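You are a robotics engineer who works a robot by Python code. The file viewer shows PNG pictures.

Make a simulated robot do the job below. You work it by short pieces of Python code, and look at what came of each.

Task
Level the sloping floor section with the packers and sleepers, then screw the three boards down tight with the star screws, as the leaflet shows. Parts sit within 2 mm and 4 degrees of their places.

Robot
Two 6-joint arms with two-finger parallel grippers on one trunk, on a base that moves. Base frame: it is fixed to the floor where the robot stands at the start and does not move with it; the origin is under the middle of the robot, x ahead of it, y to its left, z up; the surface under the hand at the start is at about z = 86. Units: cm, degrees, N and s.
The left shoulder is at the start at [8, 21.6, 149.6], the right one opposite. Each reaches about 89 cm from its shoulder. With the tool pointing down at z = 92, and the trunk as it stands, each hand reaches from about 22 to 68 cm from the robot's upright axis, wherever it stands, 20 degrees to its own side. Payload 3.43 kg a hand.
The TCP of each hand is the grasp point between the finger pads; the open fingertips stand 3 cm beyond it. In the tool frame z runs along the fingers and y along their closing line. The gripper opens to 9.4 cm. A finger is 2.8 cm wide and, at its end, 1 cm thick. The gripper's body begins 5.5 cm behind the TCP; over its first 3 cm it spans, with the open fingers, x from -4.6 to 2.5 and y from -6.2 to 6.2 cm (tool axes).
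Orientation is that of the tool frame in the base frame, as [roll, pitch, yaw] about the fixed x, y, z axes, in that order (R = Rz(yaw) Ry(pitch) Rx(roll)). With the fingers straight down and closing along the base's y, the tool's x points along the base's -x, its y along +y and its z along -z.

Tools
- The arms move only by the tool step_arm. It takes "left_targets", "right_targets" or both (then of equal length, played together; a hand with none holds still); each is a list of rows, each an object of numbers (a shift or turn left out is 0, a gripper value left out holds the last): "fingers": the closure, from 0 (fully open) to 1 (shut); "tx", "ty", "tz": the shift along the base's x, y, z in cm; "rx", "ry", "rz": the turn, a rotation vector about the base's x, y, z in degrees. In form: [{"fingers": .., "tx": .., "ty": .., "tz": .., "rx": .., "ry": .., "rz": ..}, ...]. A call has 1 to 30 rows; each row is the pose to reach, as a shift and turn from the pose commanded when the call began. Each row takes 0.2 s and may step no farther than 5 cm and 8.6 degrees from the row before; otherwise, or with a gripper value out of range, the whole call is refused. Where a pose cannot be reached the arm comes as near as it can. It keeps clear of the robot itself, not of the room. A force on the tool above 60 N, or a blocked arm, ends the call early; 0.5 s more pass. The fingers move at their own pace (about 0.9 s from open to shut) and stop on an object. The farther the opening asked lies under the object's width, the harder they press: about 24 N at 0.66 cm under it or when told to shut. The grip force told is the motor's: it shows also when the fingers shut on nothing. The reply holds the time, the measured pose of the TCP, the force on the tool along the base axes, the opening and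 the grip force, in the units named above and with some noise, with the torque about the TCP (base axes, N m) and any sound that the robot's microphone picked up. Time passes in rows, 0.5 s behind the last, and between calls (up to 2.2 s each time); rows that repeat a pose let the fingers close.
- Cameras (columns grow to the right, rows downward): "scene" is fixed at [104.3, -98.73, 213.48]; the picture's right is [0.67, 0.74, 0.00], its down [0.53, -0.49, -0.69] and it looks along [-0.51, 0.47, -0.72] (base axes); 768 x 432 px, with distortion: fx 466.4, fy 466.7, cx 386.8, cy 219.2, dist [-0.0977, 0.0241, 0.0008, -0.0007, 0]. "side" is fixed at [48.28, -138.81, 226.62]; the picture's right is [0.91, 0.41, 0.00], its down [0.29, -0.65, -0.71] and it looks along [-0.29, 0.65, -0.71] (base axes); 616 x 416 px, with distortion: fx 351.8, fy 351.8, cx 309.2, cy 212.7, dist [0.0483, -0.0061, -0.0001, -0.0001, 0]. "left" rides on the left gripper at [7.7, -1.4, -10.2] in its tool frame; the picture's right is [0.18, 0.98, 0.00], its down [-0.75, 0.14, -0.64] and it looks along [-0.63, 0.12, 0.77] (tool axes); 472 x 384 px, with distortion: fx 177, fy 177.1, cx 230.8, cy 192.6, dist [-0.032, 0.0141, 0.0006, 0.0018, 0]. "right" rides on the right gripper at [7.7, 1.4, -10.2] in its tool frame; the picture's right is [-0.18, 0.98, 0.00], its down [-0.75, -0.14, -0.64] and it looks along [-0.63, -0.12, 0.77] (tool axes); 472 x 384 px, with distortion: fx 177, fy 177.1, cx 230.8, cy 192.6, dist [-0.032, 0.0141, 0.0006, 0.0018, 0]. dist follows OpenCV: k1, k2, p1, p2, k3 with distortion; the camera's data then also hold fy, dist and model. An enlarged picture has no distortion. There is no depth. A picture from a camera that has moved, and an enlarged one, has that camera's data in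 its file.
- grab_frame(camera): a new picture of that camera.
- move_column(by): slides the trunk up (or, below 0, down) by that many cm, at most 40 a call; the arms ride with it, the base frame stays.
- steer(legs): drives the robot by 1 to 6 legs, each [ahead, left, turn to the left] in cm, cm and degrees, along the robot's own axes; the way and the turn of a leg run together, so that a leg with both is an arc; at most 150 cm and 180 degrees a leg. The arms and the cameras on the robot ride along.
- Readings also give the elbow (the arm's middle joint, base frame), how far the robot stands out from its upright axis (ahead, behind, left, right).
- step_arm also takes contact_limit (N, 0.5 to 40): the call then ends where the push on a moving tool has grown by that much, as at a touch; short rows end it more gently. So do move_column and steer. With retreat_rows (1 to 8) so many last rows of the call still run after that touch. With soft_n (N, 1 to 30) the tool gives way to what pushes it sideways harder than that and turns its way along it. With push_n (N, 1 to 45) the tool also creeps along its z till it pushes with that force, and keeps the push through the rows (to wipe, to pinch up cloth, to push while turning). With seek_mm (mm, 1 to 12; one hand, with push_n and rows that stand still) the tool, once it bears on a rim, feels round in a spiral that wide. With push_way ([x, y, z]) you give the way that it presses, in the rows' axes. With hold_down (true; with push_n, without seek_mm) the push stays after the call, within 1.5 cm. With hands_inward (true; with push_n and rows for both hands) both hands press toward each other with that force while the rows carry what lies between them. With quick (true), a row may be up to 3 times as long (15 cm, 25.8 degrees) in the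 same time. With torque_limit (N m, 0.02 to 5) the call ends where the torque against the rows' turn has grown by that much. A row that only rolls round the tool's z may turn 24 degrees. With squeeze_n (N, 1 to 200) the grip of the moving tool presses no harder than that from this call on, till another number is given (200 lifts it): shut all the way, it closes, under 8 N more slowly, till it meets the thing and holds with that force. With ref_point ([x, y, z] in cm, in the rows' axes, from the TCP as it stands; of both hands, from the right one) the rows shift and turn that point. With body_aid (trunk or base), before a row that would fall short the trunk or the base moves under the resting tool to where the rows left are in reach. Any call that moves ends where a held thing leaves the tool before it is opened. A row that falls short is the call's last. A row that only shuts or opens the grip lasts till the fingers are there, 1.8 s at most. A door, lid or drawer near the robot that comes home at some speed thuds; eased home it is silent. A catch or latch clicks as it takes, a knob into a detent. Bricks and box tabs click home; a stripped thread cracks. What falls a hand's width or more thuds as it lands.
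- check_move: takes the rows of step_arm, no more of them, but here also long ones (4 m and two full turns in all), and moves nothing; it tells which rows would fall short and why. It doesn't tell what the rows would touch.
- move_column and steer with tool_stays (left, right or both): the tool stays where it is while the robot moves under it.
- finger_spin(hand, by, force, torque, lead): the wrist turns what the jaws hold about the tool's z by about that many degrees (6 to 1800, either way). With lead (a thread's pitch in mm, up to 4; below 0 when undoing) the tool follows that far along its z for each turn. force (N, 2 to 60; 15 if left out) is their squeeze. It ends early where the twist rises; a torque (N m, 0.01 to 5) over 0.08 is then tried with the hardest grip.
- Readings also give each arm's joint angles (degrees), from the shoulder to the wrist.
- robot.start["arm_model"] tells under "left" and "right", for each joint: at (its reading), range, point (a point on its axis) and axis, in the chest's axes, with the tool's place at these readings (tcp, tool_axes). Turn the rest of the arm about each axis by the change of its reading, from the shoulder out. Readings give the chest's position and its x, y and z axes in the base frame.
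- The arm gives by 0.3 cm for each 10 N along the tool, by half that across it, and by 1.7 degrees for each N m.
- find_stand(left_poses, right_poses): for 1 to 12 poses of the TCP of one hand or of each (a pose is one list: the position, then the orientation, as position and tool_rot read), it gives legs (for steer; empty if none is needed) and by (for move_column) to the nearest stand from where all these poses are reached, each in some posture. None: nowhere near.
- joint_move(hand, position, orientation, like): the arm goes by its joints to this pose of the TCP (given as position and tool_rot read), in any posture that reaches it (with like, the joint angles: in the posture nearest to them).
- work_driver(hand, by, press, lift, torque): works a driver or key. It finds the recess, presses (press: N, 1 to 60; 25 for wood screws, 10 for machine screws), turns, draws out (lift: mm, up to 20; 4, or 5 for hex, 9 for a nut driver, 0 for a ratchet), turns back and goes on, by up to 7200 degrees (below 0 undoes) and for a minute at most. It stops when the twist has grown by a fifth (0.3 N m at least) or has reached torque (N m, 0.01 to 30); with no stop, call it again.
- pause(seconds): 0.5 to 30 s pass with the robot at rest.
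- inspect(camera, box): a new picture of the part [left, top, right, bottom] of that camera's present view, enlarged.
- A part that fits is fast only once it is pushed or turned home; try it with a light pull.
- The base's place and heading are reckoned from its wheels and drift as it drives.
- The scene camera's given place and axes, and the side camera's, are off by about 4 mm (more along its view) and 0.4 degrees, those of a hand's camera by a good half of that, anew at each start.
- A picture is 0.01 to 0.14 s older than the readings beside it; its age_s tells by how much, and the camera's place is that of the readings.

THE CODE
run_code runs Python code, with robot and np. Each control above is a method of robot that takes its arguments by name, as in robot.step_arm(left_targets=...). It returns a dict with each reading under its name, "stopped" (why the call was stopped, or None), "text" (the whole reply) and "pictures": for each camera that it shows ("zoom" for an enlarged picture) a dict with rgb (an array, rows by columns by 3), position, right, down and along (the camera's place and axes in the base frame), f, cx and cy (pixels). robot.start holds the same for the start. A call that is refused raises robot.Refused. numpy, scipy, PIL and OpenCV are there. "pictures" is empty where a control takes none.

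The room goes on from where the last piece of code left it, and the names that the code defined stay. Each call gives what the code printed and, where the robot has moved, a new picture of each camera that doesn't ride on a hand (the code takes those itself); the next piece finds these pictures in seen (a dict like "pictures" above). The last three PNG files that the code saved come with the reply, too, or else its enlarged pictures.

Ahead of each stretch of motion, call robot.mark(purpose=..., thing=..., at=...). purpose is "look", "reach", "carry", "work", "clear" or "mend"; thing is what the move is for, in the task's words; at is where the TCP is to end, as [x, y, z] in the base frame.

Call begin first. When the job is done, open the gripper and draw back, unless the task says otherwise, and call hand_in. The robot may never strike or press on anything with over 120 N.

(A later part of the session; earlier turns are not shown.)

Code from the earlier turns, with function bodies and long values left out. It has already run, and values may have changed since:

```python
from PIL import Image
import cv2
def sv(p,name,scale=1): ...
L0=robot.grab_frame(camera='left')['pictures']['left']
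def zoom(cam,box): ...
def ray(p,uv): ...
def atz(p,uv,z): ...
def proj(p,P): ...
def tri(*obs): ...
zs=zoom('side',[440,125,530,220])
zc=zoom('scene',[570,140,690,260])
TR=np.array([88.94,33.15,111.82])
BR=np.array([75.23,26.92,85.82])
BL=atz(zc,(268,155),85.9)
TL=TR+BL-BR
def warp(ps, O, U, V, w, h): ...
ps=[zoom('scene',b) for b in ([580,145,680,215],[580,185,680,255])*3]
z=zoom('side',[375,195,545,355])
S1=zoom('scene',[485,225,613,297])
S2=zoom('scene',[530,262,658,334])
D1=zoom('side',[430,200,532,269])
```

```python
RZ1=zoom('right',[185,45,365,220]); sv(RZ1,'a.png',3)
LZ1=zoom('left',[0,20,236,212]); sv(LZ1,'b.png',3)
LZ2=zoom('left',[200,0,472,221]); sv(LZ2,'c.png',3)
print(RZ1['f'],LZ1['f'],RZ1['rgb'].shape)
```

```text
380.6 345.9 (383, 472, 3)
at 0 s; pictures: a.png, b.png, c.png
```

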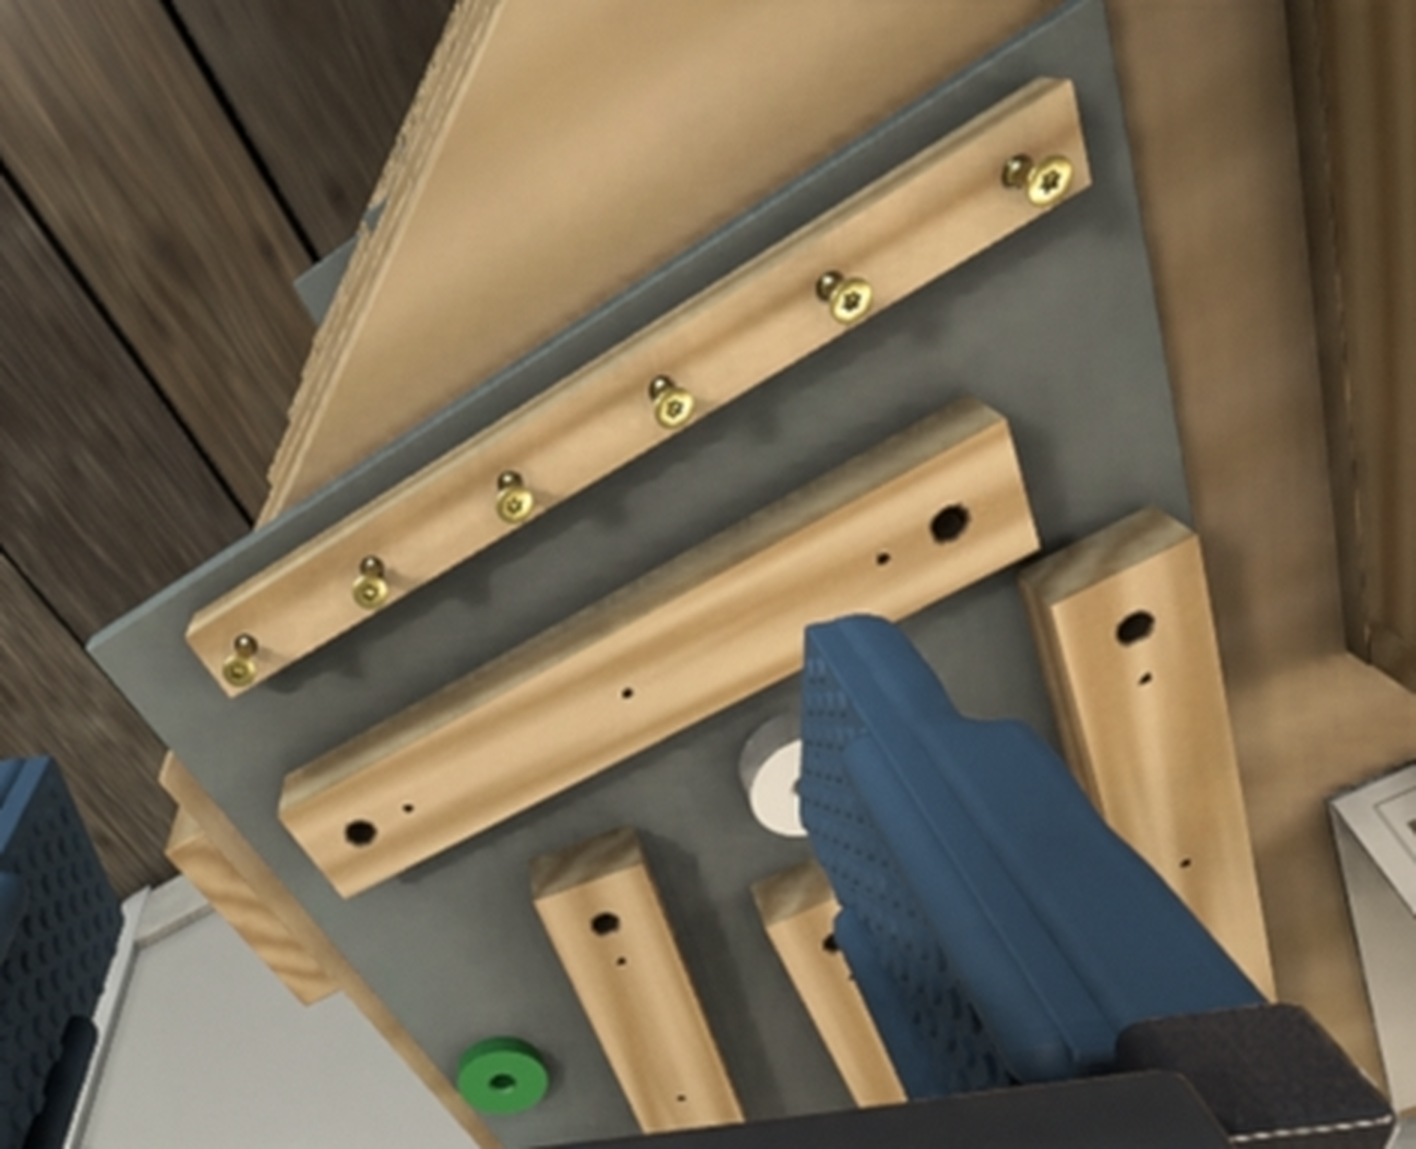

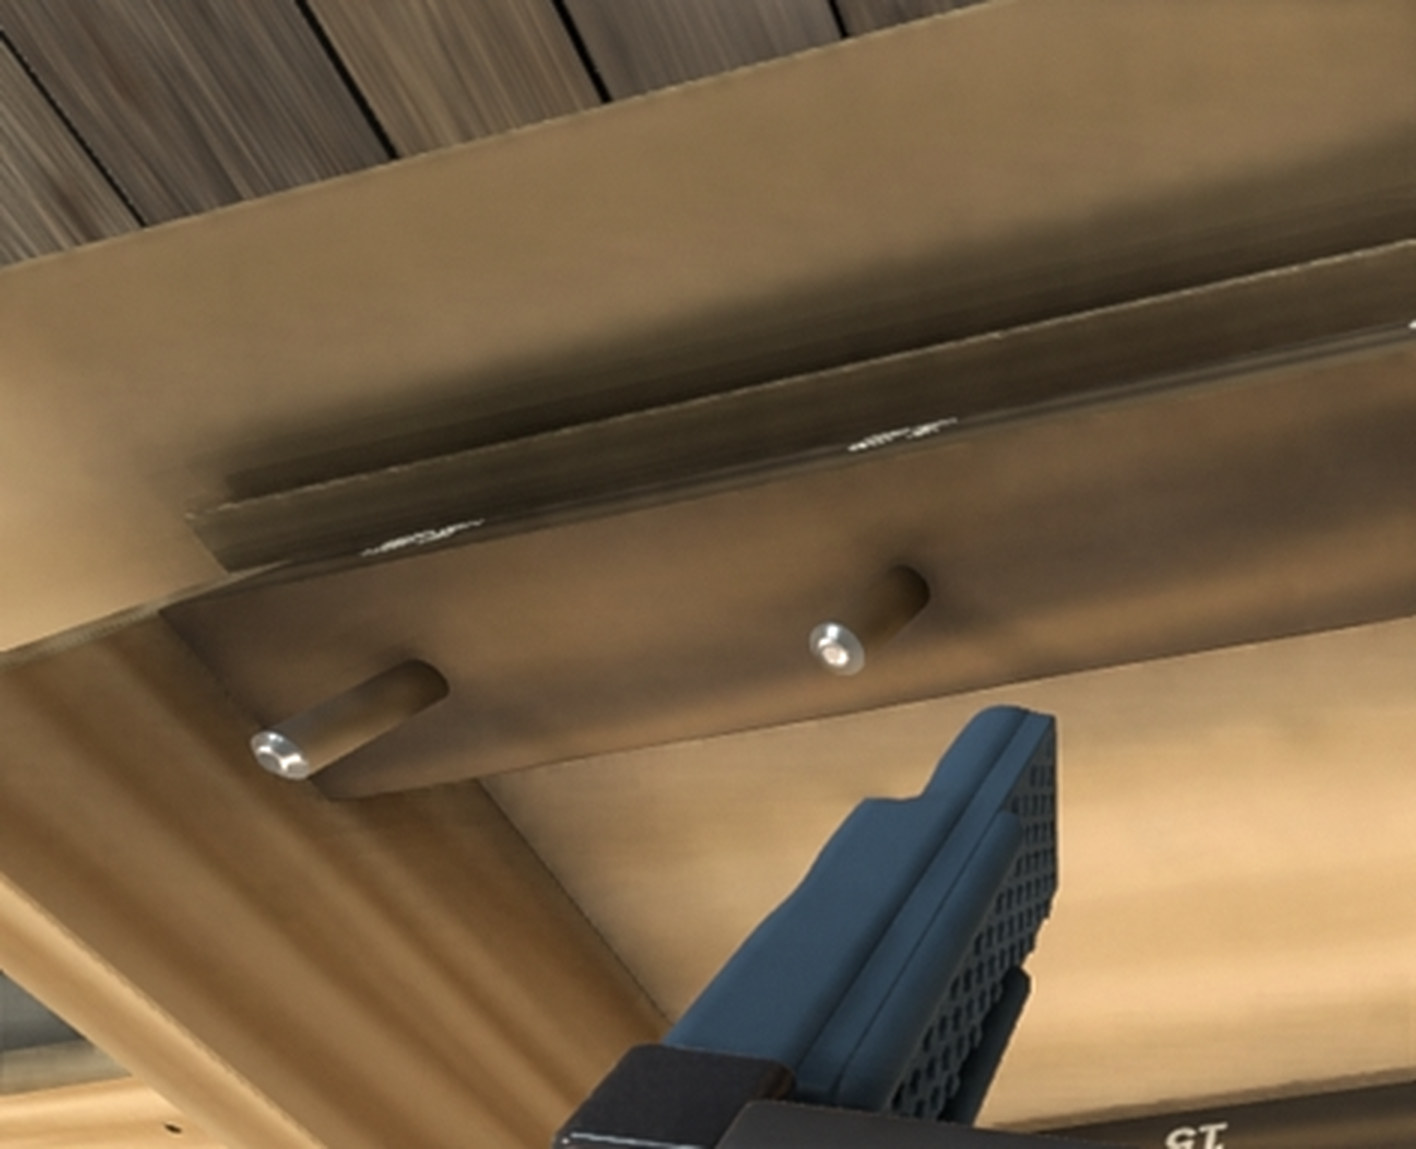

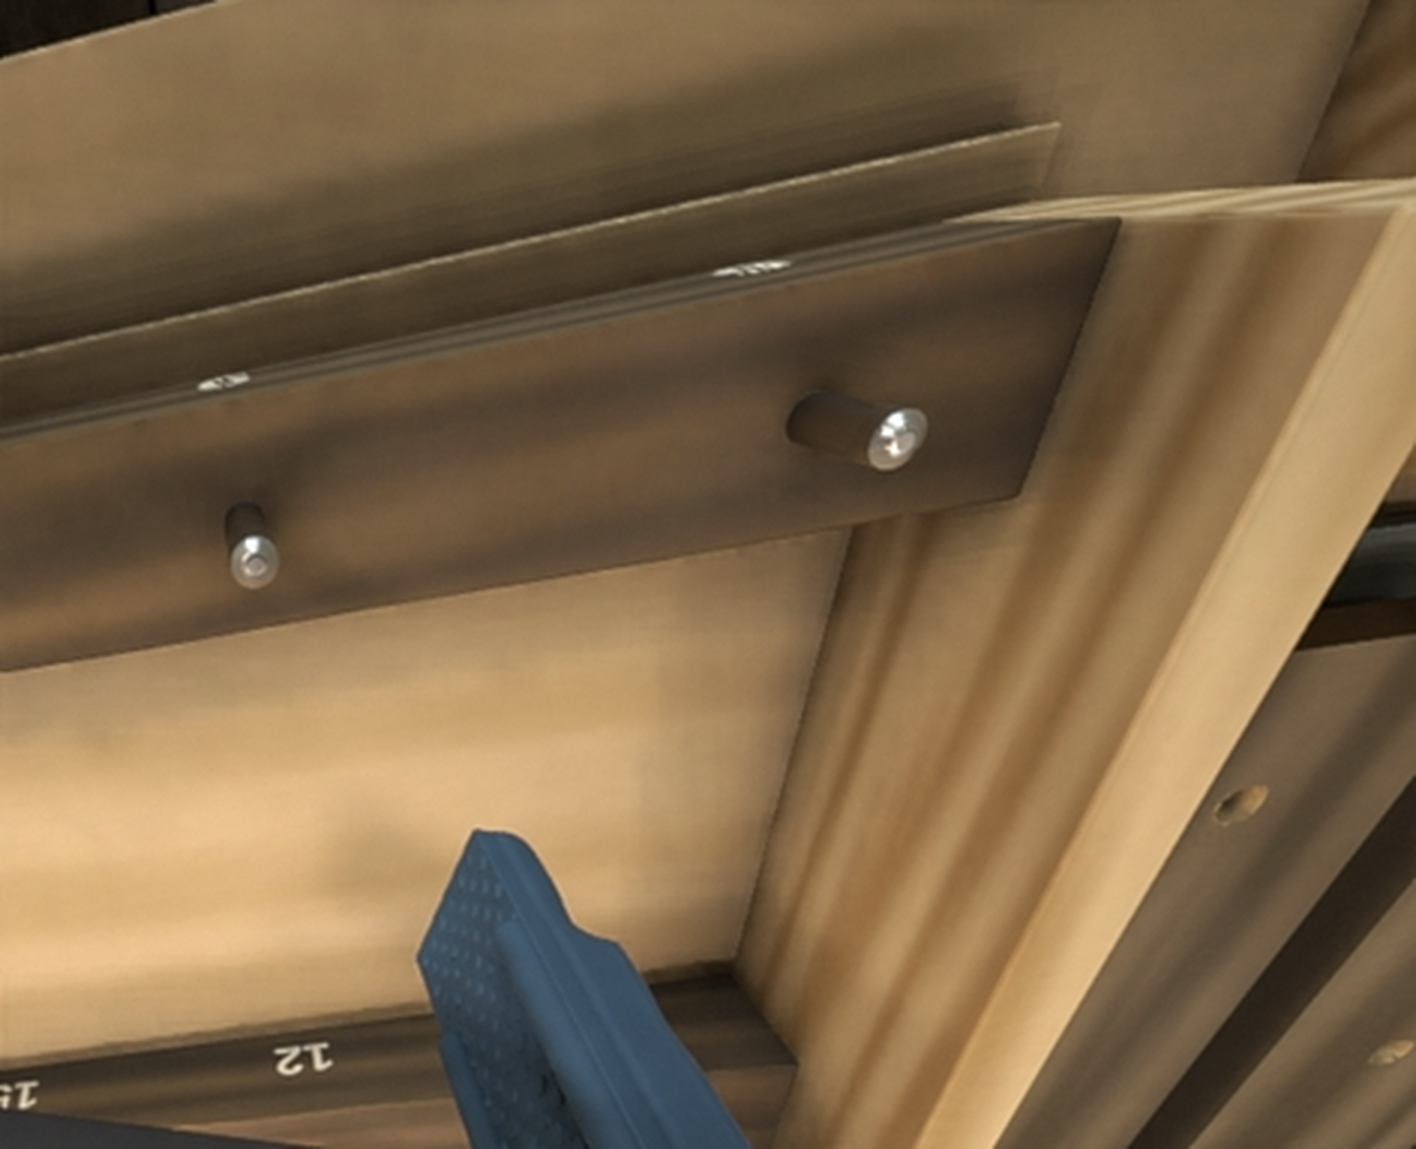

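```python
S3=zoom('scene',[510,155,638,227]); sv(S3,'a.png',2)
D2=zoom('side',[390,145,492,214]); sv(D2,'b.png',2)
RZ2=zoom('right',[330,0,472,200]); sv(RZ2,'c.png',3)
```

```text
at 0 s; pictures: a.png, b.png, c.png
```

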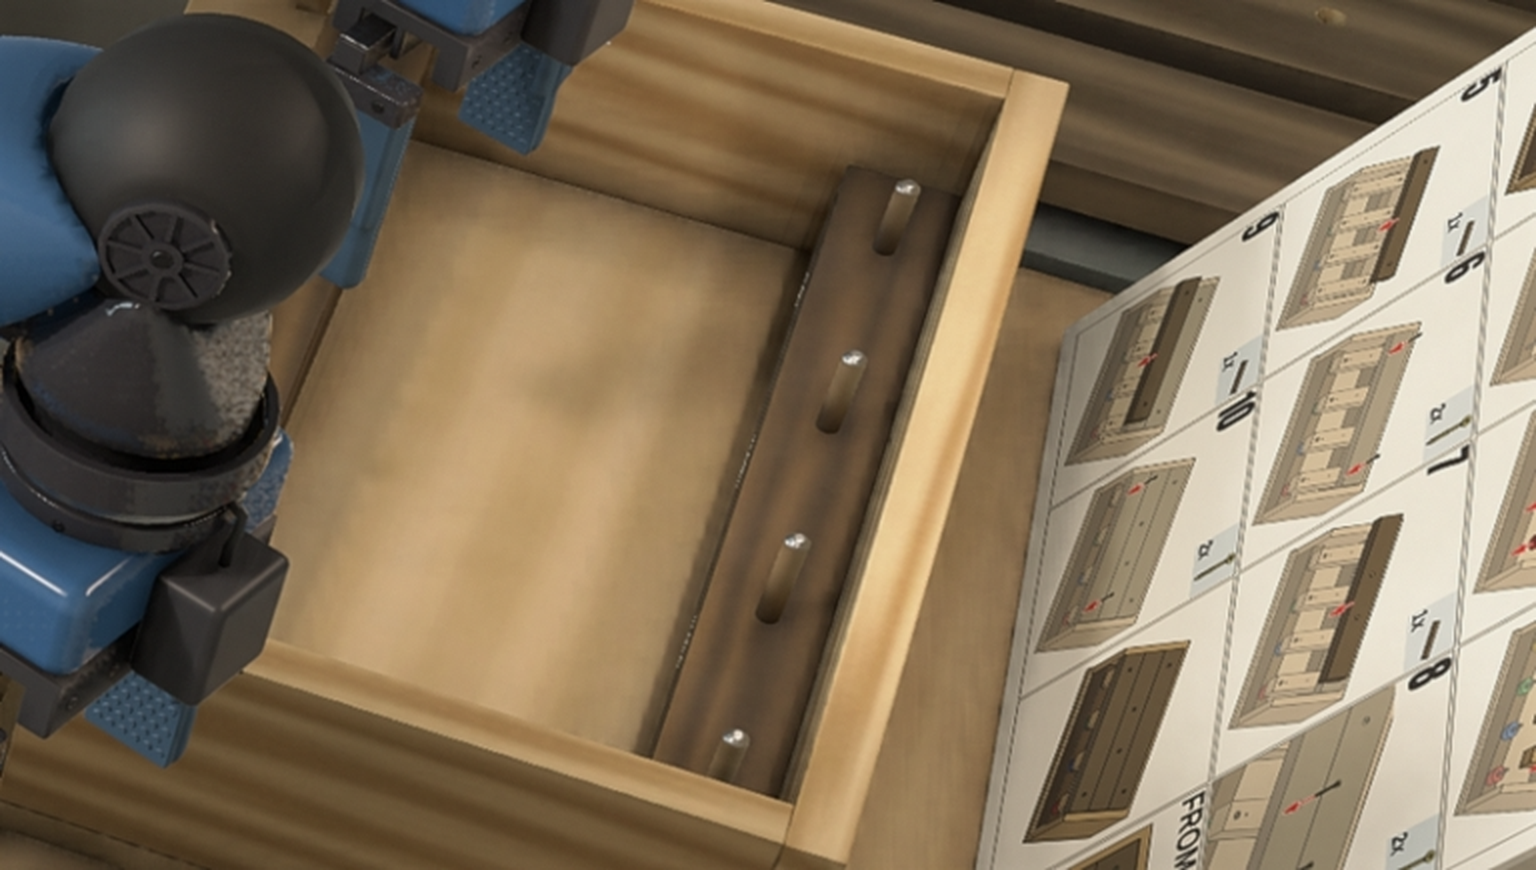

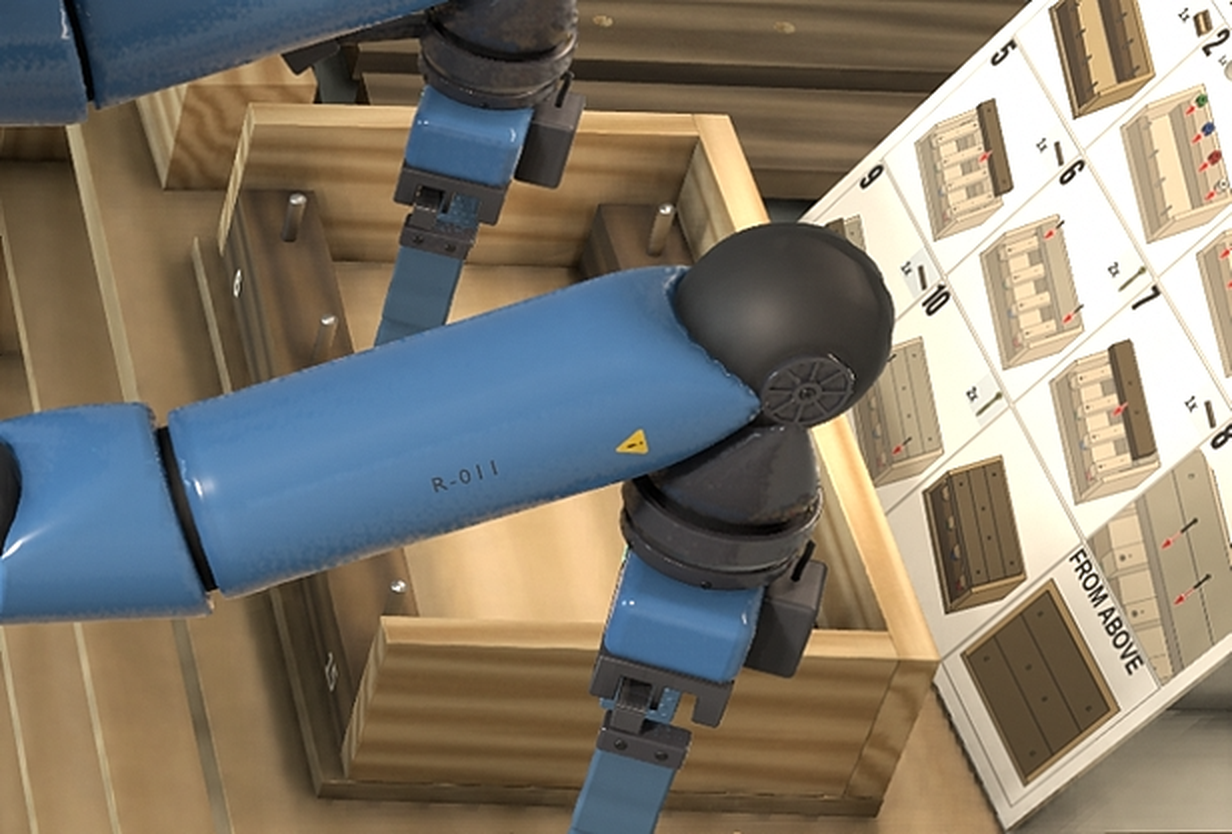

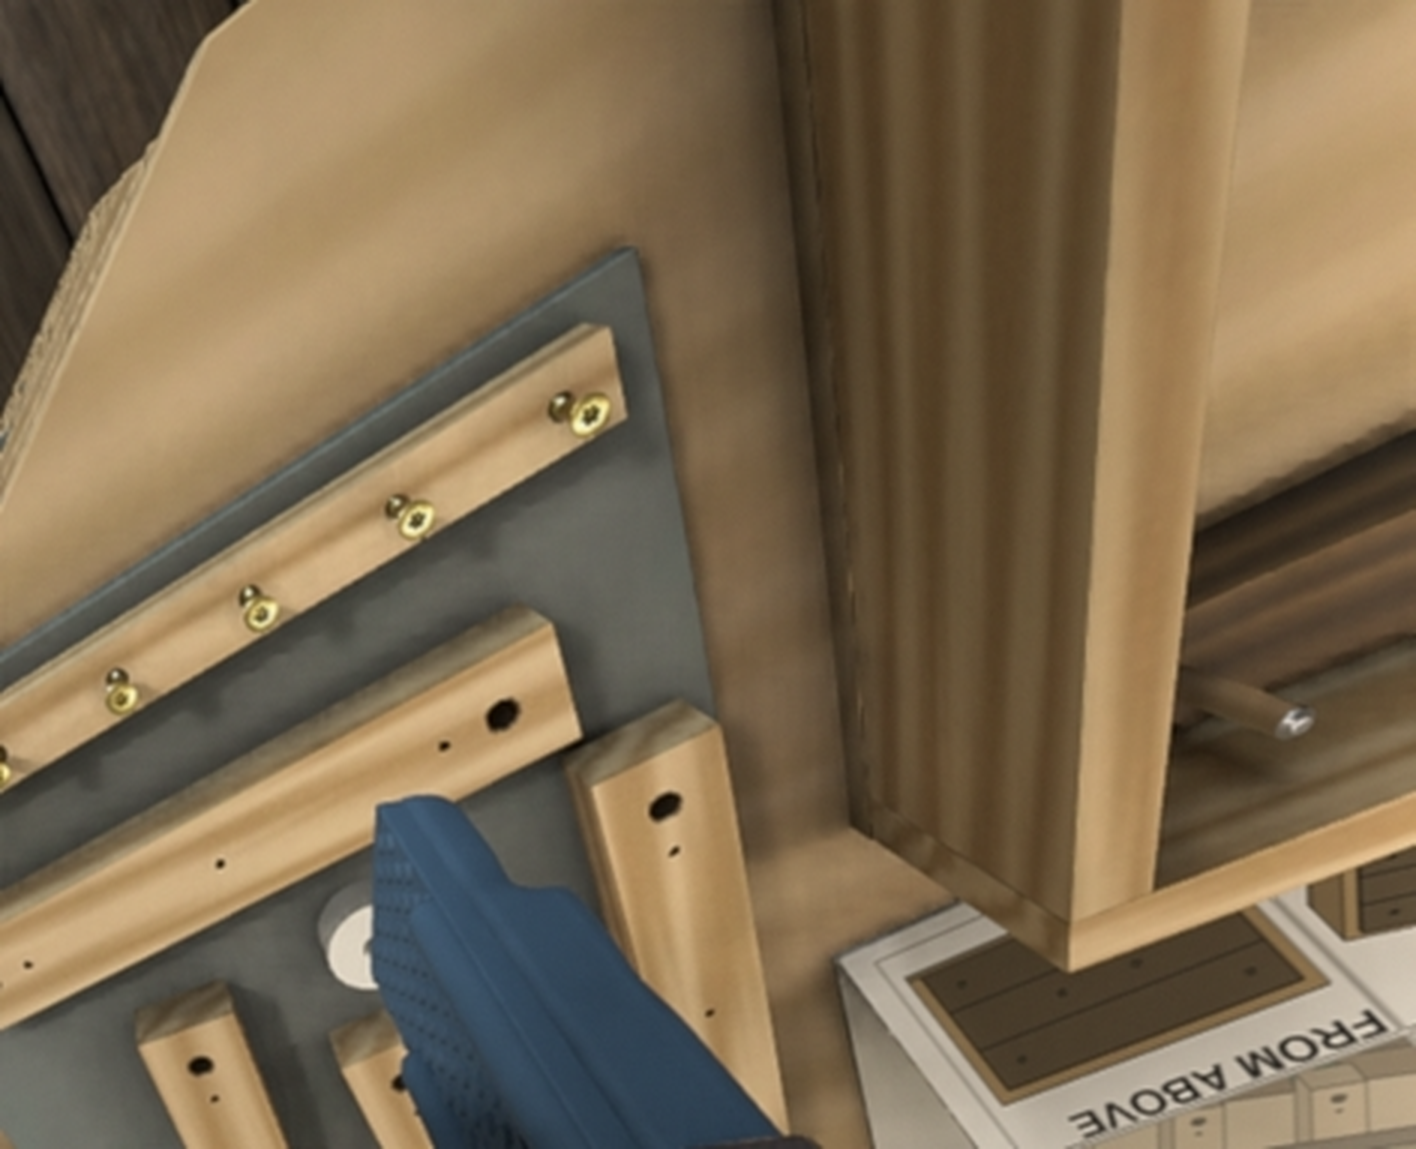

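```python
from scipy.spatial.transform import Rotation as Ro
from scipy.optimize import least_squares
np.set_printoptions(precision=2,suppress=True,linewidth=160)
def un(uv,s): return (np.array(uv,float)+.5)/s-.5
def darkc(p,uv,r):
    g=p['rgb'].astype(float).sum(2); u,v=uv
    for it in range(3):
        yy,xx=np.mgrid[0:g.shape[0],0:g.shape[1]]
        m=(xx-u)**2+(yy-v)**2<r*r
        ring=((xx-u)**2+(yy-v)**2<(r+1.5)**2)&~m
        bg=np.median(g[ring]); lo=g[m].min()
        w=np.clip((bg*0.85-g)/(max(bg*0.85-lo,1)*0.6),0,1)*m
        u,v=(w*xx).sum()/w.sum(),(w*yy).sum()/w.sum()
    return np.array([u,v])
OBS=[] # (cam, pic, name, uv, sigma, poseid)
def add(cam,p,s,d,sig=0.5,dark=None,pid=None):
    for k,uv in d.items():
        q=un(uv,s)
        if dark: q=darkc(p,q,dark)
        OBS.append((cam,p,k,q,sig,pid))
add('scene',S1,2,dict(A2=(587,322),A3=(521,501),A4=(452,690),B2=(877,283),B3=(1134,370),B4=(1399,461),C2=(1030,621),C3=(1305,719),D2=(804,731),D3=(1071,856)),0.25,5)
add('scene',S2,2,dict(B4=(845,31),C2=(487,186),C3=(754,282),C4=(1028,380),D2=(266,293),D3=(526,415),D4=(795,542)),0.25,5)
add('scene',S1,2,dict(A1=(602,281),A5=(434,737),B1=(817,262),B5=(1462,483),C1=(966,598),D1=(742,701)),0.4,13)
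add('scene',S2,2,dict(C5=(1094,403),D5=(860,574)),0.4,13)
add('scene',S1,2,dict(s1=(421,107),s2=(381,203),s3=(341,301),s4=(298,403),s5=(255,509),s6=(210,618),W=(761,510),R1=(1060,507),G1=(1356,610),mat1=(69,801),frBR=(1147,40)),0.7)
add('scene',S2,2,dict(W=(224,77),R1=(515,75),G1=(803,176),R2=(1130,183),Y=(1077,601),U2=(1038,739),U1=(637,682),G2=(359,577),mat3=(1263,166)),0.7)
add('side',D1,2,dict(A2=(213,283),A3=(252,412),A4=(294,548),B2=(354,201),B3=(526,206),B4=(698,212),C2=(573,385),C3=(753,391),C4=(934,398),D2=(499,499),D3=(689,523),D4=(880,547)),0.25,4)
add('side',D1,2,dict(A1=(203,254),A5=(304,581),B1=(313,199),B5=(740,214),C1=(531,383),C5=(976,399),D1=(454,494),D5=(926,553)),0.4,9)
add('side',D1,2,dict(s1=(39,177),s2=(57,246),s3=(77,318),s4=(98,393),s5=(119,471),s6=(141,552),W=(377,369),R1=(531,307),G1=(718,314),R2=(896,254),Y=(1024,527),U2=(1065,621),U1=(840,669),G2=(649,664),mat1=(93,702),mat3=(943,217)),0.7)
add('right',RZ1,3,dict(A2=(883,558),A3=(627,692),A4=(408,808),B2=(1145,679),B3=(1185,862),D2=(621,961),D3=(681,1098)),0.25,4,pid='R0')
add('right',RZ1,3,dict(A1=(950,523),A5=(360,832),B1=(1135,627),D1=(605,923)),0.4,9,pid='R0')
add('right',RZ1,3,dict(s1=(1050,181),s2=(851,300),s3=(674,408),s4=(514,505),s5=(369,592),s6=(238,670),G2=(503,1081),mat1=(89,650)),0.6,pid='R0')
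add('right',RZ2,3,dict(K4=(1298,722),frBR=(1071,970)),0.7,pid='R0')
add('scene',S3,2,dict(K1=(908,185),K2=(854,356),K3=(797,539),K4=(736,735),frBL=(1069,84),frBR=(846,863)),0.8)
add('side',D2,2,dict(K1=(667,208),F1=(297,198),F2=(328,320),F4=(398,585),frBL=(727,116),frBR=(938,661),frFL=(249,103),frFR=(382,617)),0.8)
add('left',LZ1,3,dict(F4=(273,759),F3=(834,654)),0.7,pid='L0')
add('left',LZ2,3,dict(F2=(256,565),F1=(904,440)),0.7,pid='L0')
add('left',L0,2,dict(W=(88,459)),1.0,pid='L0')
CAMS=['scene','side','left','right']
CAL={c:np.zeros(6) for c in CAMS}
PTS={}
def corr(cam,p,cal=None,ex=None):
    c=(CAL[cam] if cal is None else cal)
    if ex is not None: c=c+ex
    M=np.stack([p['right'],p['down'],p['along']],1).astype(float)
    U,_,Vt=np.linalg.svd(M); M=U@Vt
    q=dict(p); q['position']=np.array(p['position'])+M@c[:3]
    M2=M@Ro.from_rotvec(np.radians(c[3:])).as_matrix()
    q['right'],q['down'],q['along']=M2.T
    return q
EXTRA=[]  # functions(P)-> residual list
def BA(verbose=True):
    global PTS,PEX
    from collections import Counter
    cnt=Counter(k for k,_ in set((o[2],(o[0],o[5])) for o in OBS))
    names=[k for k in dict.fromkeys(o[2] for o in OBS) if cnt[k]>=2 or k in PTS]
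    for k in names:
        if k not in PTS: PTS[k]=tri(*[(corr(o[0],o[1]),o[3]) for o in OBS if o[2]==k])[0]
    pids=sorted(set(o[5] for o in OBS if o[5]))
    groups={}
    for o in OBS:
        if o[2] in names: groups.setdefault(id(o[1]),[]).append(o)
    x0=np.concatenate([CAL[c] for c in CAMS]+[np.zeros(6*len(pids))]+[PTS[k] for k in names])
    n0=24+6*len(pids); idx={k:i for i,k in enumerate(names)}
    sg={'scene':[.3,.3,.5,.3,.3,.3],'side':[.3,.3,.5,.3,.3,.3],'left':[.17,.17,.28,.17,.17,.17],'right':[.17,.17,.28,.17,.17,.17]}
    def res(x,det=False):
        P=x[n0:].reshape(-1,3); out=[];dd=[]
        for g in groups.values():
            cam,p,pid=g[0][0],g[0][1],g[0][5]; i=CAMS.index(cam)
            ex=x[24+6*pids.index(pid):30+6*pids.index(pid)] if pid else None
            q=proj(corr(cam,p,x[6*i:6*i+6],ex),P[[idx[o[2]] for o in g]])
            e=(q-np.array([o[3] for o in g])); out.append((e/np.array([o[4] for o in g])[:,None]).ravel())
            if det: dd+=[(o[0],o[5],o[2],ee,o[4]) for o,ee in zip(g,e)]
        if det: return dd
        for i,c in enumerate(CAMS): out.append(x[6*i:6*i+6]/sg[c])
        out.append((x[24:n0].reshape(-1,6)/np.array([.03,.03,.03,.06,.06,.06])).ravel())
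        Pd={k:P[i] for k,i in idx.items()}
        for f in EXTRA: out.append(np.atleast_1d(f(Pd)))
        return np.concatenate(out)
    s=least_squares(res,x0,loss='soft_l1',f_scale=2)
    x=s.x
    C=np.linalg.pinv(s.jac.T@s.jac); sd=np.sqrt(np.diag(C))
    for i,c in enumerate(CAMS): CAL[c]=x[6*i:6*i+6]; print(c,CAL[c],'+-',sd[6*i:6*i+6])
    PEX={p:x[24+6*i:30+6*i] for i,p in enumerate(pids)}
    for k,i in idx.items(): PTS[k]=x[n0+3*i:n0+3*i+3]
    print('cost',s.cost*2,len(s.fun)-len(x))
    for d in res(x,True):
        if np.abs(d[3]).max()>2.5*d[4]: print('outlier',d)
    if verbose:
        for k,i in idx.items():
            if verbose is True or k in verbose: print(k,PTS[k],sd[n0+3*i:n0+3*i+3])
def level(ks,s=0.02):
    return lambda P:[(P[k][2]-np.mean([P[j][2] for j in ks if j in P]))/s for k in ks if k in P]
SLP=[a+str(i) for a in 'ABCD' for i in range(1,6)]
EXTRA[:]=[level(SLP),level(['s%d'%i for i in range(1,7)],.03),level(['R1','R2']),level(['G1','G2']),level(['U1','U2']),level(['mat1','mat3']),level(['frBR','frBL'])]
BA()
```

```text
scene [-0.09 -0.18  0.   -0.03 -0.03  0.24] +- [0.23 0.23 0.33 0.09 0.09 0.1 ]
side [ 0.19  0.16 -0.04  0.27 -0.02  0.43] +- [0.23 0.24 0.37 0.07 0.07 0.1 ]
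left [ 0.02 -0.07 -0.11 -0.01  0.01 -0.03] +- [0.16 0.14 0.23 0.16 0.15 0.15]
right [ 0.01  0.05  0.09  0.04 -0.14 -0.04] +- [0.15 0.14 0.2  0.12 0.14 0.1 ]
cost 37.41298556454123 139
A2 [62.46  9.1  89.48] [0.16 0.18 0.2 ]
A3 [65.14  2.   89.48] [0.16 0.17 0.2 ]
A4 [67.81 -5.08 89.48] [0.16 0.16 0.2 ]
B2 [67.48 16.85 89.48] [0.17 0.19 0.21]
B3 [74.58 19.52 89.48] [0.18 0.2  0.21]
B4 [81.66 22.16 89.48] [0.18 0.21 0.21]
C2 [77.55  9.08 89.48] [0.18 0.18 0.2 ]
C3 [84.65 11.75 89.48] [0.18 0.19 0.2 ]
D2 [75.33  1.05 89.49] [0.17 0.17 0.2 ]
D3 [82.7   2.82 89.48] [0.18 0.18 0.2 ]
C4 [91.72 14.4  89.48] [0.19 0.21 0.2 ]
D4 [90.05  4.58 89.48] [0.19 0.19 0.2 ]
A1 [61.83 10.76 89.48] [0.16 0.18 0.2 ]
A5 [68.44 -6.78 89.48] [0.16 0.16 0.2 ]
B1 [65.79 16.2  89.48] [0.17 0.19 0.21]
B5 [83.35 22.77 89.48] [0.19 0.21 0.21]
C1 [75.87  8.44 89.48] [0.17 0.18 0.2 ]
D1 [73.58  0.61 89.48] [0.17 0.17 0.2 ]
C5 [93.39 15.01 89.48] [0.2  0.21 0.2 ]
D5 [91.78  5.   89.48] [0.19 0.19 0.2 ]
s1 [54.25 11.75 90.46] [0.16 0.18 0.2 ]
s2 [55.77  7.64 90.46] [0.16 0.18 0.2 ]
s3 [57.32  3.55 90.46] [0.16 0.17 0.2 ]
s4 [58.86 -0.57 90.47] [0.16 0.17 0.2 ]
s5 [60.41 -4.67 90.46] [0.16 0.17 0.2 ]
s6 [61.94 -8.77 90.46] [0.16 0.16 0.2 ]
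W [69.83  7.49 88.74] [0.17 0.19 0.21]
R1 [75.64 14.28 88.46] [0.18 0.22 0.23]
G1 [83.37 17.83 87.8 ] [0.19 0.22 0.22]
mat1 [ 61.93 -14.13  86.74] [0.16 0.17 0.22]
frBR [69.54 24.97 95.95] [0.17 0.21 0.21]
R2 [90.17 24.1  88.46] [0.2  0.25 0.23]
Y [96.16 10.29 87.49] [0.2  0.25 0.26]
U2 [97.63  4.88 88.09] [0.2  0.22 0.23]
U1 [89.29 -1.54 88.09] [0.19 0.21 0.23]
G2 [82.2  -4.03 87.8 ] [0.18 0.18 0.21]
mat3 [92.41 29.34 86.75] [0.2  0.26 0.22]
K4 [63.81 29.04 94.31] [0.17 0.23 0.22]
K1 [53.23 57.04 94.33] [0.2  0.38 0.3 ]
frBL [54.81 64.   95.95] [0.2  0.3  0.21]
F1 [35.7  50.03 94.59] [0.18 0.57 0.6 ]
F2 [39.23 40.99 94.29] [0.17 0.19 0.31]
F4 [46.27 22.39 94.33] [0.17 0.19 0.2 ]
at 0 s; pictures: none, as the robot has not moved
```

```python
S4=zoom('scene',[320,210,540,420]); sv(S4,'a.png',2)
D4=zoom('side',[270,190,470,345]); sv(D4,'b.png',2)
sv(robot.start['pictures']['scene'],'c.png',2)
```

```text
at 0 s; pictures: a.png, b.png, c.png
```

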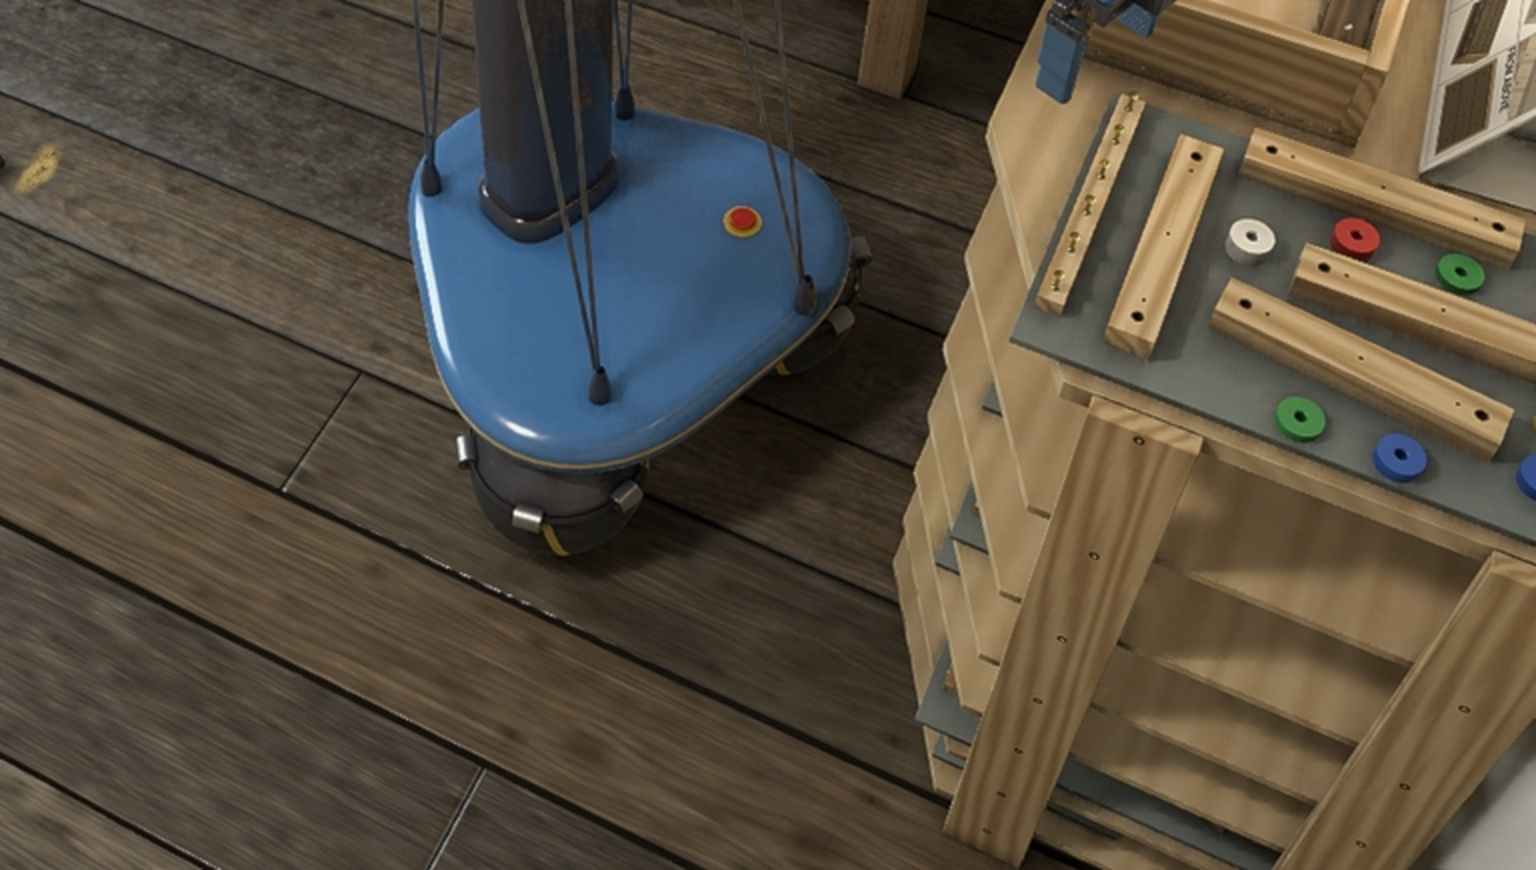

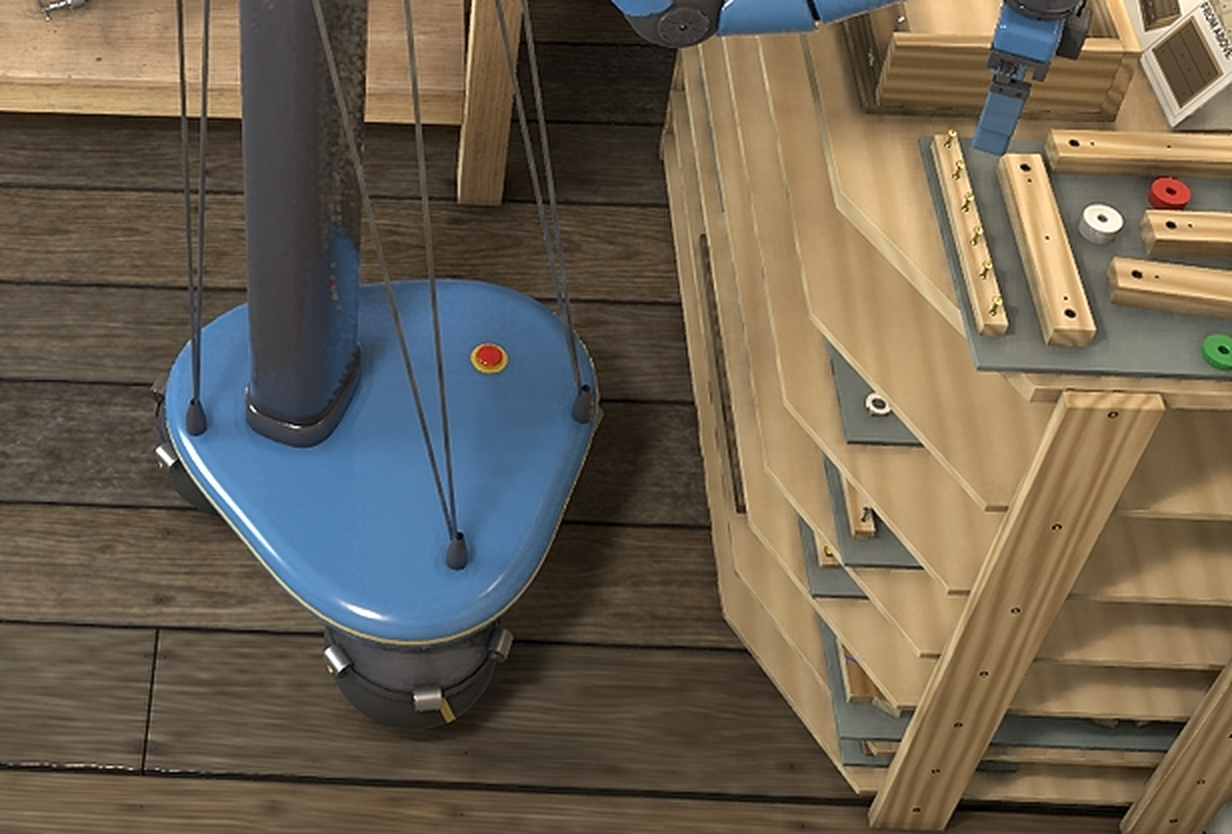

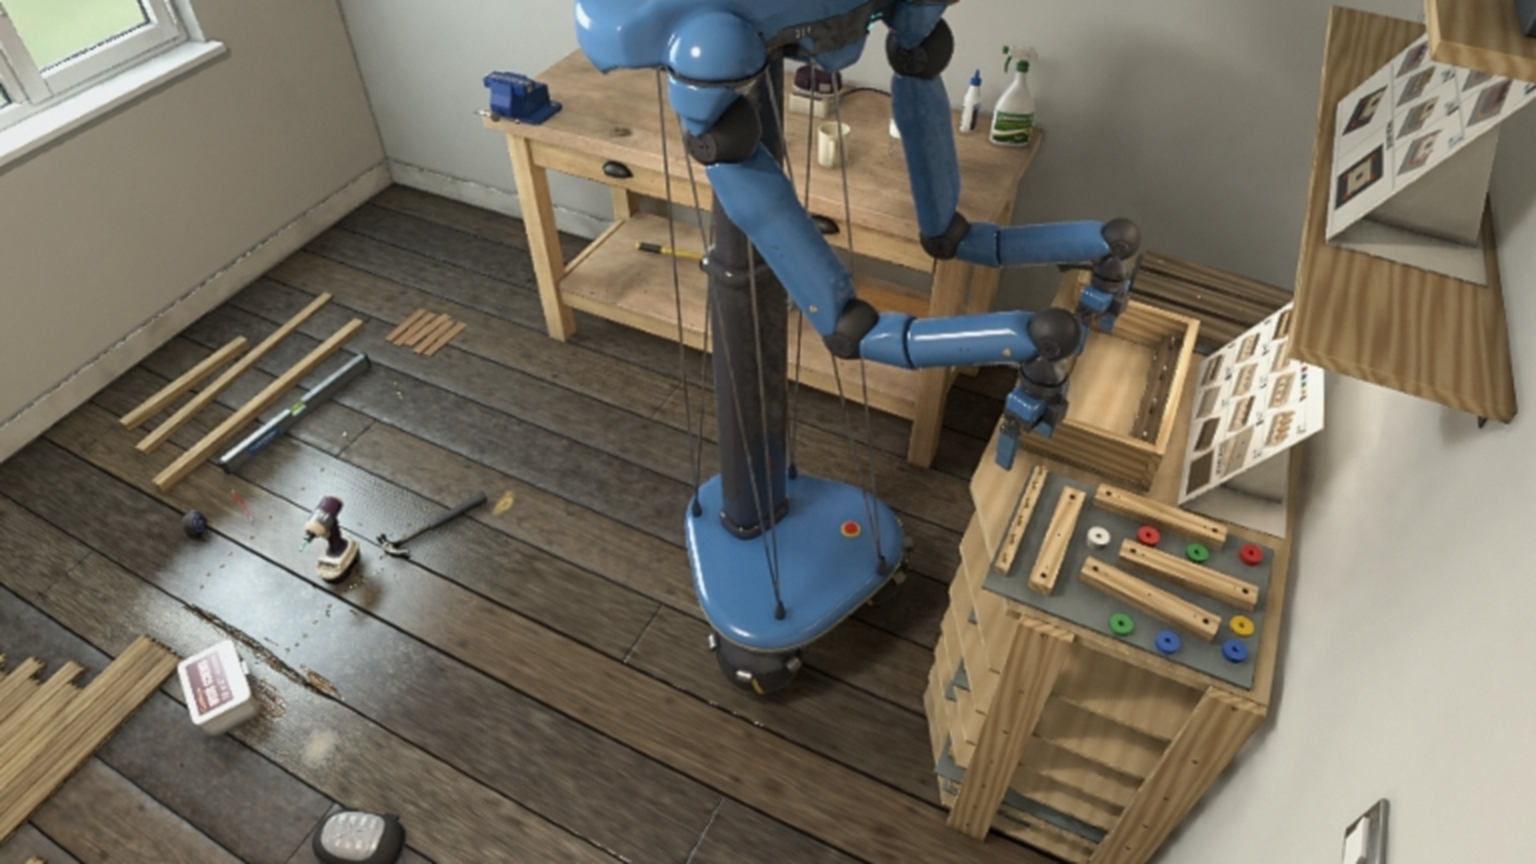

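```python
TH=20.65
def Rz(d): return Ro.from_euler('z',d,degrees=True).as_matrix()
def ab(P): return np.array(P)@Rz(TH)
def xy(P): return np.array(P)@Rz(TH).T
SC0=robot.start['pictures']['scene']; SD0=robot.start['pictures']['side']
def T2(a,b,sa=2,sb=2):
    X,e=tri((corr('scene',a[0]),un(a[1],sa)),(corr('side',b[0]),un(b[1],sb))); return X,ab(X),e
print('estop',T2((S4,(742,217)),(D4,(489,355))))
print('cable fr',T2((S4,(599,400)),(D4,(456,566))))
print('cable fl',T2((S4,(806,310)),(D4,(582,418))))
print('cable br',T2((S4,(430,192)),(D4,(197,432))))
print('bench corner',T2((S4,(989,123)),(D4,(836,193))))
print('leg',T2((S4,(1093,398)),(D4,(1062,393))))
print('legfoot',T2((S4,(945,830)),(D4,(869,826))))
print('workbench leg',T2((S4,(902,98)),(D4,(501,204))))
for uv in [(601,400),(598,440),(570,520),(530,590),(490,625),(420,641),(330,612),(230,515),(167,410),(180,350),(440,280),(520,295),(580,345)]:
    P=atz(corr('side',D4),un(uv,2),27); print(uv,P,ab(P),np.hypot(*P[:2]))
print('shelf',T2((SC0,(1292,345)),(SD0,(551,153)),2,1))
print('shelf',T2((SC0,(1333,7)),(SD0,(472,43)),2,1))
print('shelf',T2((SC0,(1517,410)),(SD0,(615,160)),2,1))
for k in PTS: print(k,ab(PTS[k]))
def onvert(cam,p,uv,s,P):
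    o,d=ray(corr(cam,p),un(uv,s)); t=((P[:2]-o[:2])@d[:2])/(d[:2]@d[:2]); return o+d*t
for k,uv in dict(K1=(885,246),K2=(829,424),K3=(768,614)).items():
    P=PTS['K1']+(PTS['K4']-PTS['K1'])*(int(k[1])-1)/3
    print(k,onvert('scene',S3,uv,2,P))
print('F1',onvert('side',D2,(290,234),2,PTS['F2']+(PTS['F2']-PTS['F4'])/2))
print('F4',onvert('left',LZ1,(424,683),3,PTS['F4']),'F2',onvert('left',LZ2,(246,523),3,PTS['F2']))
```

```text
estop (array([ 8.37, 14.48, 28.5 ]), array([12.94, 10.6 , 28.5 ]), [0.05, 0.05])
cable fr (array([ 15.1 , -16.1 ,  26.68]), array([  8.45, -20.39,  26.68]), [0.08, 0.08])
cable fl (array([22.33, 11.49, 25.92]), array([24.94,  2.87, 25.92]), [0.02, 0.02])
cable br (array([-21.9 , -11.2 ,  27.41]), array([-24.44,  -2.76,  27.41]), [0.09, 0.09])
bench corner (array([45.2 ,  4.24, 85.08]), array([ 43.79, -11.98,  85.08]), [0.04, 0.04])
leg (array([ 69.62, -12.94,  85.49]), array([ 60.58, -36.66,  85.49]), [0.01, 0.01])
legfoot (array([ 69.96, -13.8 ,  -0.61]), array([ 60.6 , -37.58,  -0.61]), [0.03, 0.03])
workbench leg (array([-5.92, 66.39,  0.14]), array([17.88, 64.21,  0.14]), [0.02, 0.02])
(601, 400) [23.87 14.38 27.  ] [27.41  5.04 27.  ] 27.86493738466856
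(598, 440) [25.38  8.16 27.  ] [26.63 -1.31 27.  ] 26.664747615179323
(570, 520) [25.78 -4.7  27.  ] [ 22.47 -13.49  27.  ] 26.209076540449516
(530, 590) [ 24.42 -15.97  27.  ] [ 17.22 -23.56  27.  ] 29.179084432228574
(490, 625) [ 21.61 -22.3   27.  ] [ 12.36 -28.49  27.  ] 31.054917664528055
(420, 641) [ 14.83 -27.54  27.  ] [  4.16 -31.    27.  ] 31.274608646983705
(330, 612) [  3.71 -28.21  27.  ] [ -6.48 -27.7   27.  ] 28.4480213152855
(230, 515) [-12.84 -20.69  27.  ] [-19.31 -14.83  27.  ] 24.344857923345256
(167, 410) [-27.06  -9.46  27.  ] [-28.65   0.69  27.  ] 28.66136381181521
(180, 350) [-29.84   0.06  27.  ] [-27.9   10.58  27.  ] 29.842517789127747
(440, 280) [-2.44 25.23 27.  ] [ 6.62 24.47 27.  ] 25.346358496135817
(520, 295) [ 8.5  27.04 27.  ] [17.49 22.31 27.  ] 28.349661798602554
(580, 345) [18.62 21.99 27.  ] [25.18 14.01 27.  ] 28.815739476752164
shelf (array([ 85.75,  -3.15, 148.1 ]), array([ 79.13, -33.19, 148.1 ]), [0.45, 0.45])
shelf (array([ 47.36,  95.12, 150.39]), array([ 77.86,  72.31, 150.39]), [0.03, 0.03])
shelf (array([108.3 ,   8.25, 145.08]), array([104.25, -30.47, 145.08]), [0.8, 0.8])
A2 [ 61.65 -13.51  89.48]
A3 [ 61.66 -21.11  89.48]
A4 [ 61.66 -28.67  89.48]
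B2 [69.09 -8.04 89.48]
B3 [76.67 -8.04 89.48]
B4 [84.23 -8.06 89.48]
C2 [ 75.77 -18.85  89.48]
C3 [ 83.35 -18.85  89.48]
D2 [ 70.86 -25.59  89.49]
D3 [ 78.38 -26.52  89.48]
C4 [ 90.91 -18.87  89.48]
D4 [ 85.88 -27.47  89.48]
A1 [ 61.65 -11.73  89.48]
A5 [ 61.65 -30.48  89.48]
B1 [67.28 -8.04 89.48]
B5 [86.03 -8.09 89.48]
C1 [ 73.97 -18.86  89.48]
D1 [ 69.07 -25.38  89.48]
C5 [ 92.68 -18.88  89.48]
D5 [ 87.65 -27.69  89.48]
s1 [54.91 -8.14 90.46]
s2 [ 54.88 -12.52  90.46]
s3 [ 54.89 -16.89  90.46]
s4 [ 54.88 -21.29  90.47]
s5 [ 54.88 -25.68  90.46]
s6 [ 54.87 -30.05  90.46]
W [ 67.98 -17.61  88.74]
R1 [ 75.81 -13.31  88.46]
G1 [ 84.3  -12.71  87.8 ]
mat1 [ 52.97 -35.07  86.74]
frBR [73.88 -1.16 95.95]
R2 [92.88 -9.25 88.46]
Y [ 93.61 -24.28  87.49]
U2 [ 93.08 -29.87  88.09]
U1 [ 83.01 -32.93  88.09]
G2 [ 75.5  -32.76  87.8 ]
mat3 [96.82 -5.14 86.75]
K4 [69.95  4.67 94.31]
K1 [69.92 34.6  94.33]
frBL [73.86 40.56 95.95]
F1 [51.05 34.23 94.59]
F2 [51.17 24.53 94.29]
F4 [51.19  4.63 94.33]
K1 [53.27 57.05 91.58]
K2 [56.82 47.72 91.26]
K3 [60.33 38.39 90.92]
F1 [35.8  50.3  92.14]
F4 [46.33 22.43 90.92] F2 [39.23 41.   91.4 ]
at 0 s; pictures: none, as the robot has not moved
```

```python
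AM=robot.start['arm_model']
def fk(h,q):
    m=AM[h]; R=np.eye(3); t=np.zeros(3); pts=[]
    for i in range(7):
        p=np.array(m['point'][i]); pts.append(R@p+t)
        ax=np.array(m['axis'][i])
        if not ax.any(): continue
        Ri=Ro.from_rotvec(np.radians(q[i]-m['at'][i])*ax/np.linalg.norm(ax)).as_matrix()
        t=t+R@(p-Ri@p); R=R@Ri
    return R@np.array(m['tcp'])+t, R@np.array(m['tool_axes']).T, pts
# analytic IK in the chest frame
L1=np.hypot(np.hypot(7.6,4.08),35.39); D1_=np.degrees(np.arctan2(np.hypot(7.6,4.08),35.39))-7.85
fw=np.array([43.17-15.56,40.47-25.63,-29.03+35.37]); L2=np.linalg.norm(fw); D2_=np.degrees(np.arctan2(np.hypot(fw[0],fw[1]),-fw[2]))-108.07
print(L1,D1_,L2,D2_)
def ik(h,P,R):
    sgn=1 if h=='left' else -1
    sh=np.array([7.96,21.56*sgn,0.02]); w=np.array(P)-20.5*R[:,2]-sh
    r=np.hypot(w[0],w[1]); d=np.linalg.norm(w); yaw=np.degrees(np.arctan2(w[1],w[0]))
    dd=min(d,L1+L2-1e-6)
    a1=np.degrees(np.arccos(np.clip((L1*L1+dd*dd-L2*L2)/(2*L1*dd),-1,1))); a2=np.degrees(np.arccos(np.clip((L2*L2+dd*dd-L1*L1)/(2*L2*dd),-1,1)))
    el=np.degrees(np.arctan2(r,-w[2])); q2=el-a1-D1_; s=el+a2-D2_; q4=s-q2
    u=np.array([np.cos(np.radians(yaw)),np.sin(np.radians(yaw)),0]); n=np.array([u[1],-u[0],0])
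    fa=u*np.sin(np.radians(s))-np.array([0,0,1])*np.cos(np.radians(s))
    z=R[:,2]; q6=-np.degrees(np.arccos(np.clip(fa@z,-1,1)))
    n6=np.cross(z,fa); n6/=np.linalg.norm(n6)
    q5=np.degrees(np.arctan2(np.cross(n,n6)@fa,n@n6))
    q7=np.degrees(np.arctan2(np.cross(-n6,R[:,1])@z,-n6@R[:,1]))
    elb=sh+L1*(u*np.sin(np.radians(q2+D1_))-np.array([0,0,1])*np.cos(np.radians(q2+D1_)))
    return dict(q=np.array([yaw*sgn,q2,0,q4,-q5*sgn,q6,-q7*sgn]),d=d,elbow=elb,wrist=w+sh)
DOWN=np.diag([-1.,1,-1])
def Rt(yaw=0,tilt=0):
    # tool down, yaw (bench axes), fingers leaning forward by tilt about the closing line
    return Rz(yaw)@Ro.from_euler('y',-tilt,degrees=True).as_matrix()@DOWN
print(ik('left',AM['left']['tcp'],DOWN),ik('right',AM['right']['tcp'],DOWN))
for h in ('left','right'):
    P=np.array([55,5,-45]);R=Rt(25,20);s=ik(h,P,R);f=fk(h,s['q']);print(s['q'],f[0],np.abs(f[1]-R).max())
print(Rt(0,20)[:,2])
```

```text
36.42606896166535 5.848108702160738 31.980201687919354 -6.635494641700845
{'q': array([  28.24,    7.84,    0.  ,  100.23,   -0.  , -108.07,  -28.24]), 'd': np.float64(49.408852445690336), 'elbow': array([ 15.56,  25.64, -35.37]), 'wrist': array([ 43.17,  40.47, -29.03])} {'q': array([ -21.34,   31.32,    0.  ,   83.92,    0.  , -115.24,   21.34]), 'd': np.float64(55.5997023373327), 'elbow': array([ 28.46, -13.55, -29.  ]), 'wrist': array([ 56.69,  -2.52, -18.8 ])}
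[-25.63  16.96   0.    93.84 -15.47 -97.52  46.8 ] [ 55.     4.99 -45.  ] 0.0003517801715510749
[-30.11  19.93   0.    89.44  -1.75 -89.44   4.82] [ 55.01   4.97 -45.  ] 0.00026558199956983053
[ 0.34  0.   -0.94]
at 0 s; pictures: none, as the robot has not moved
```

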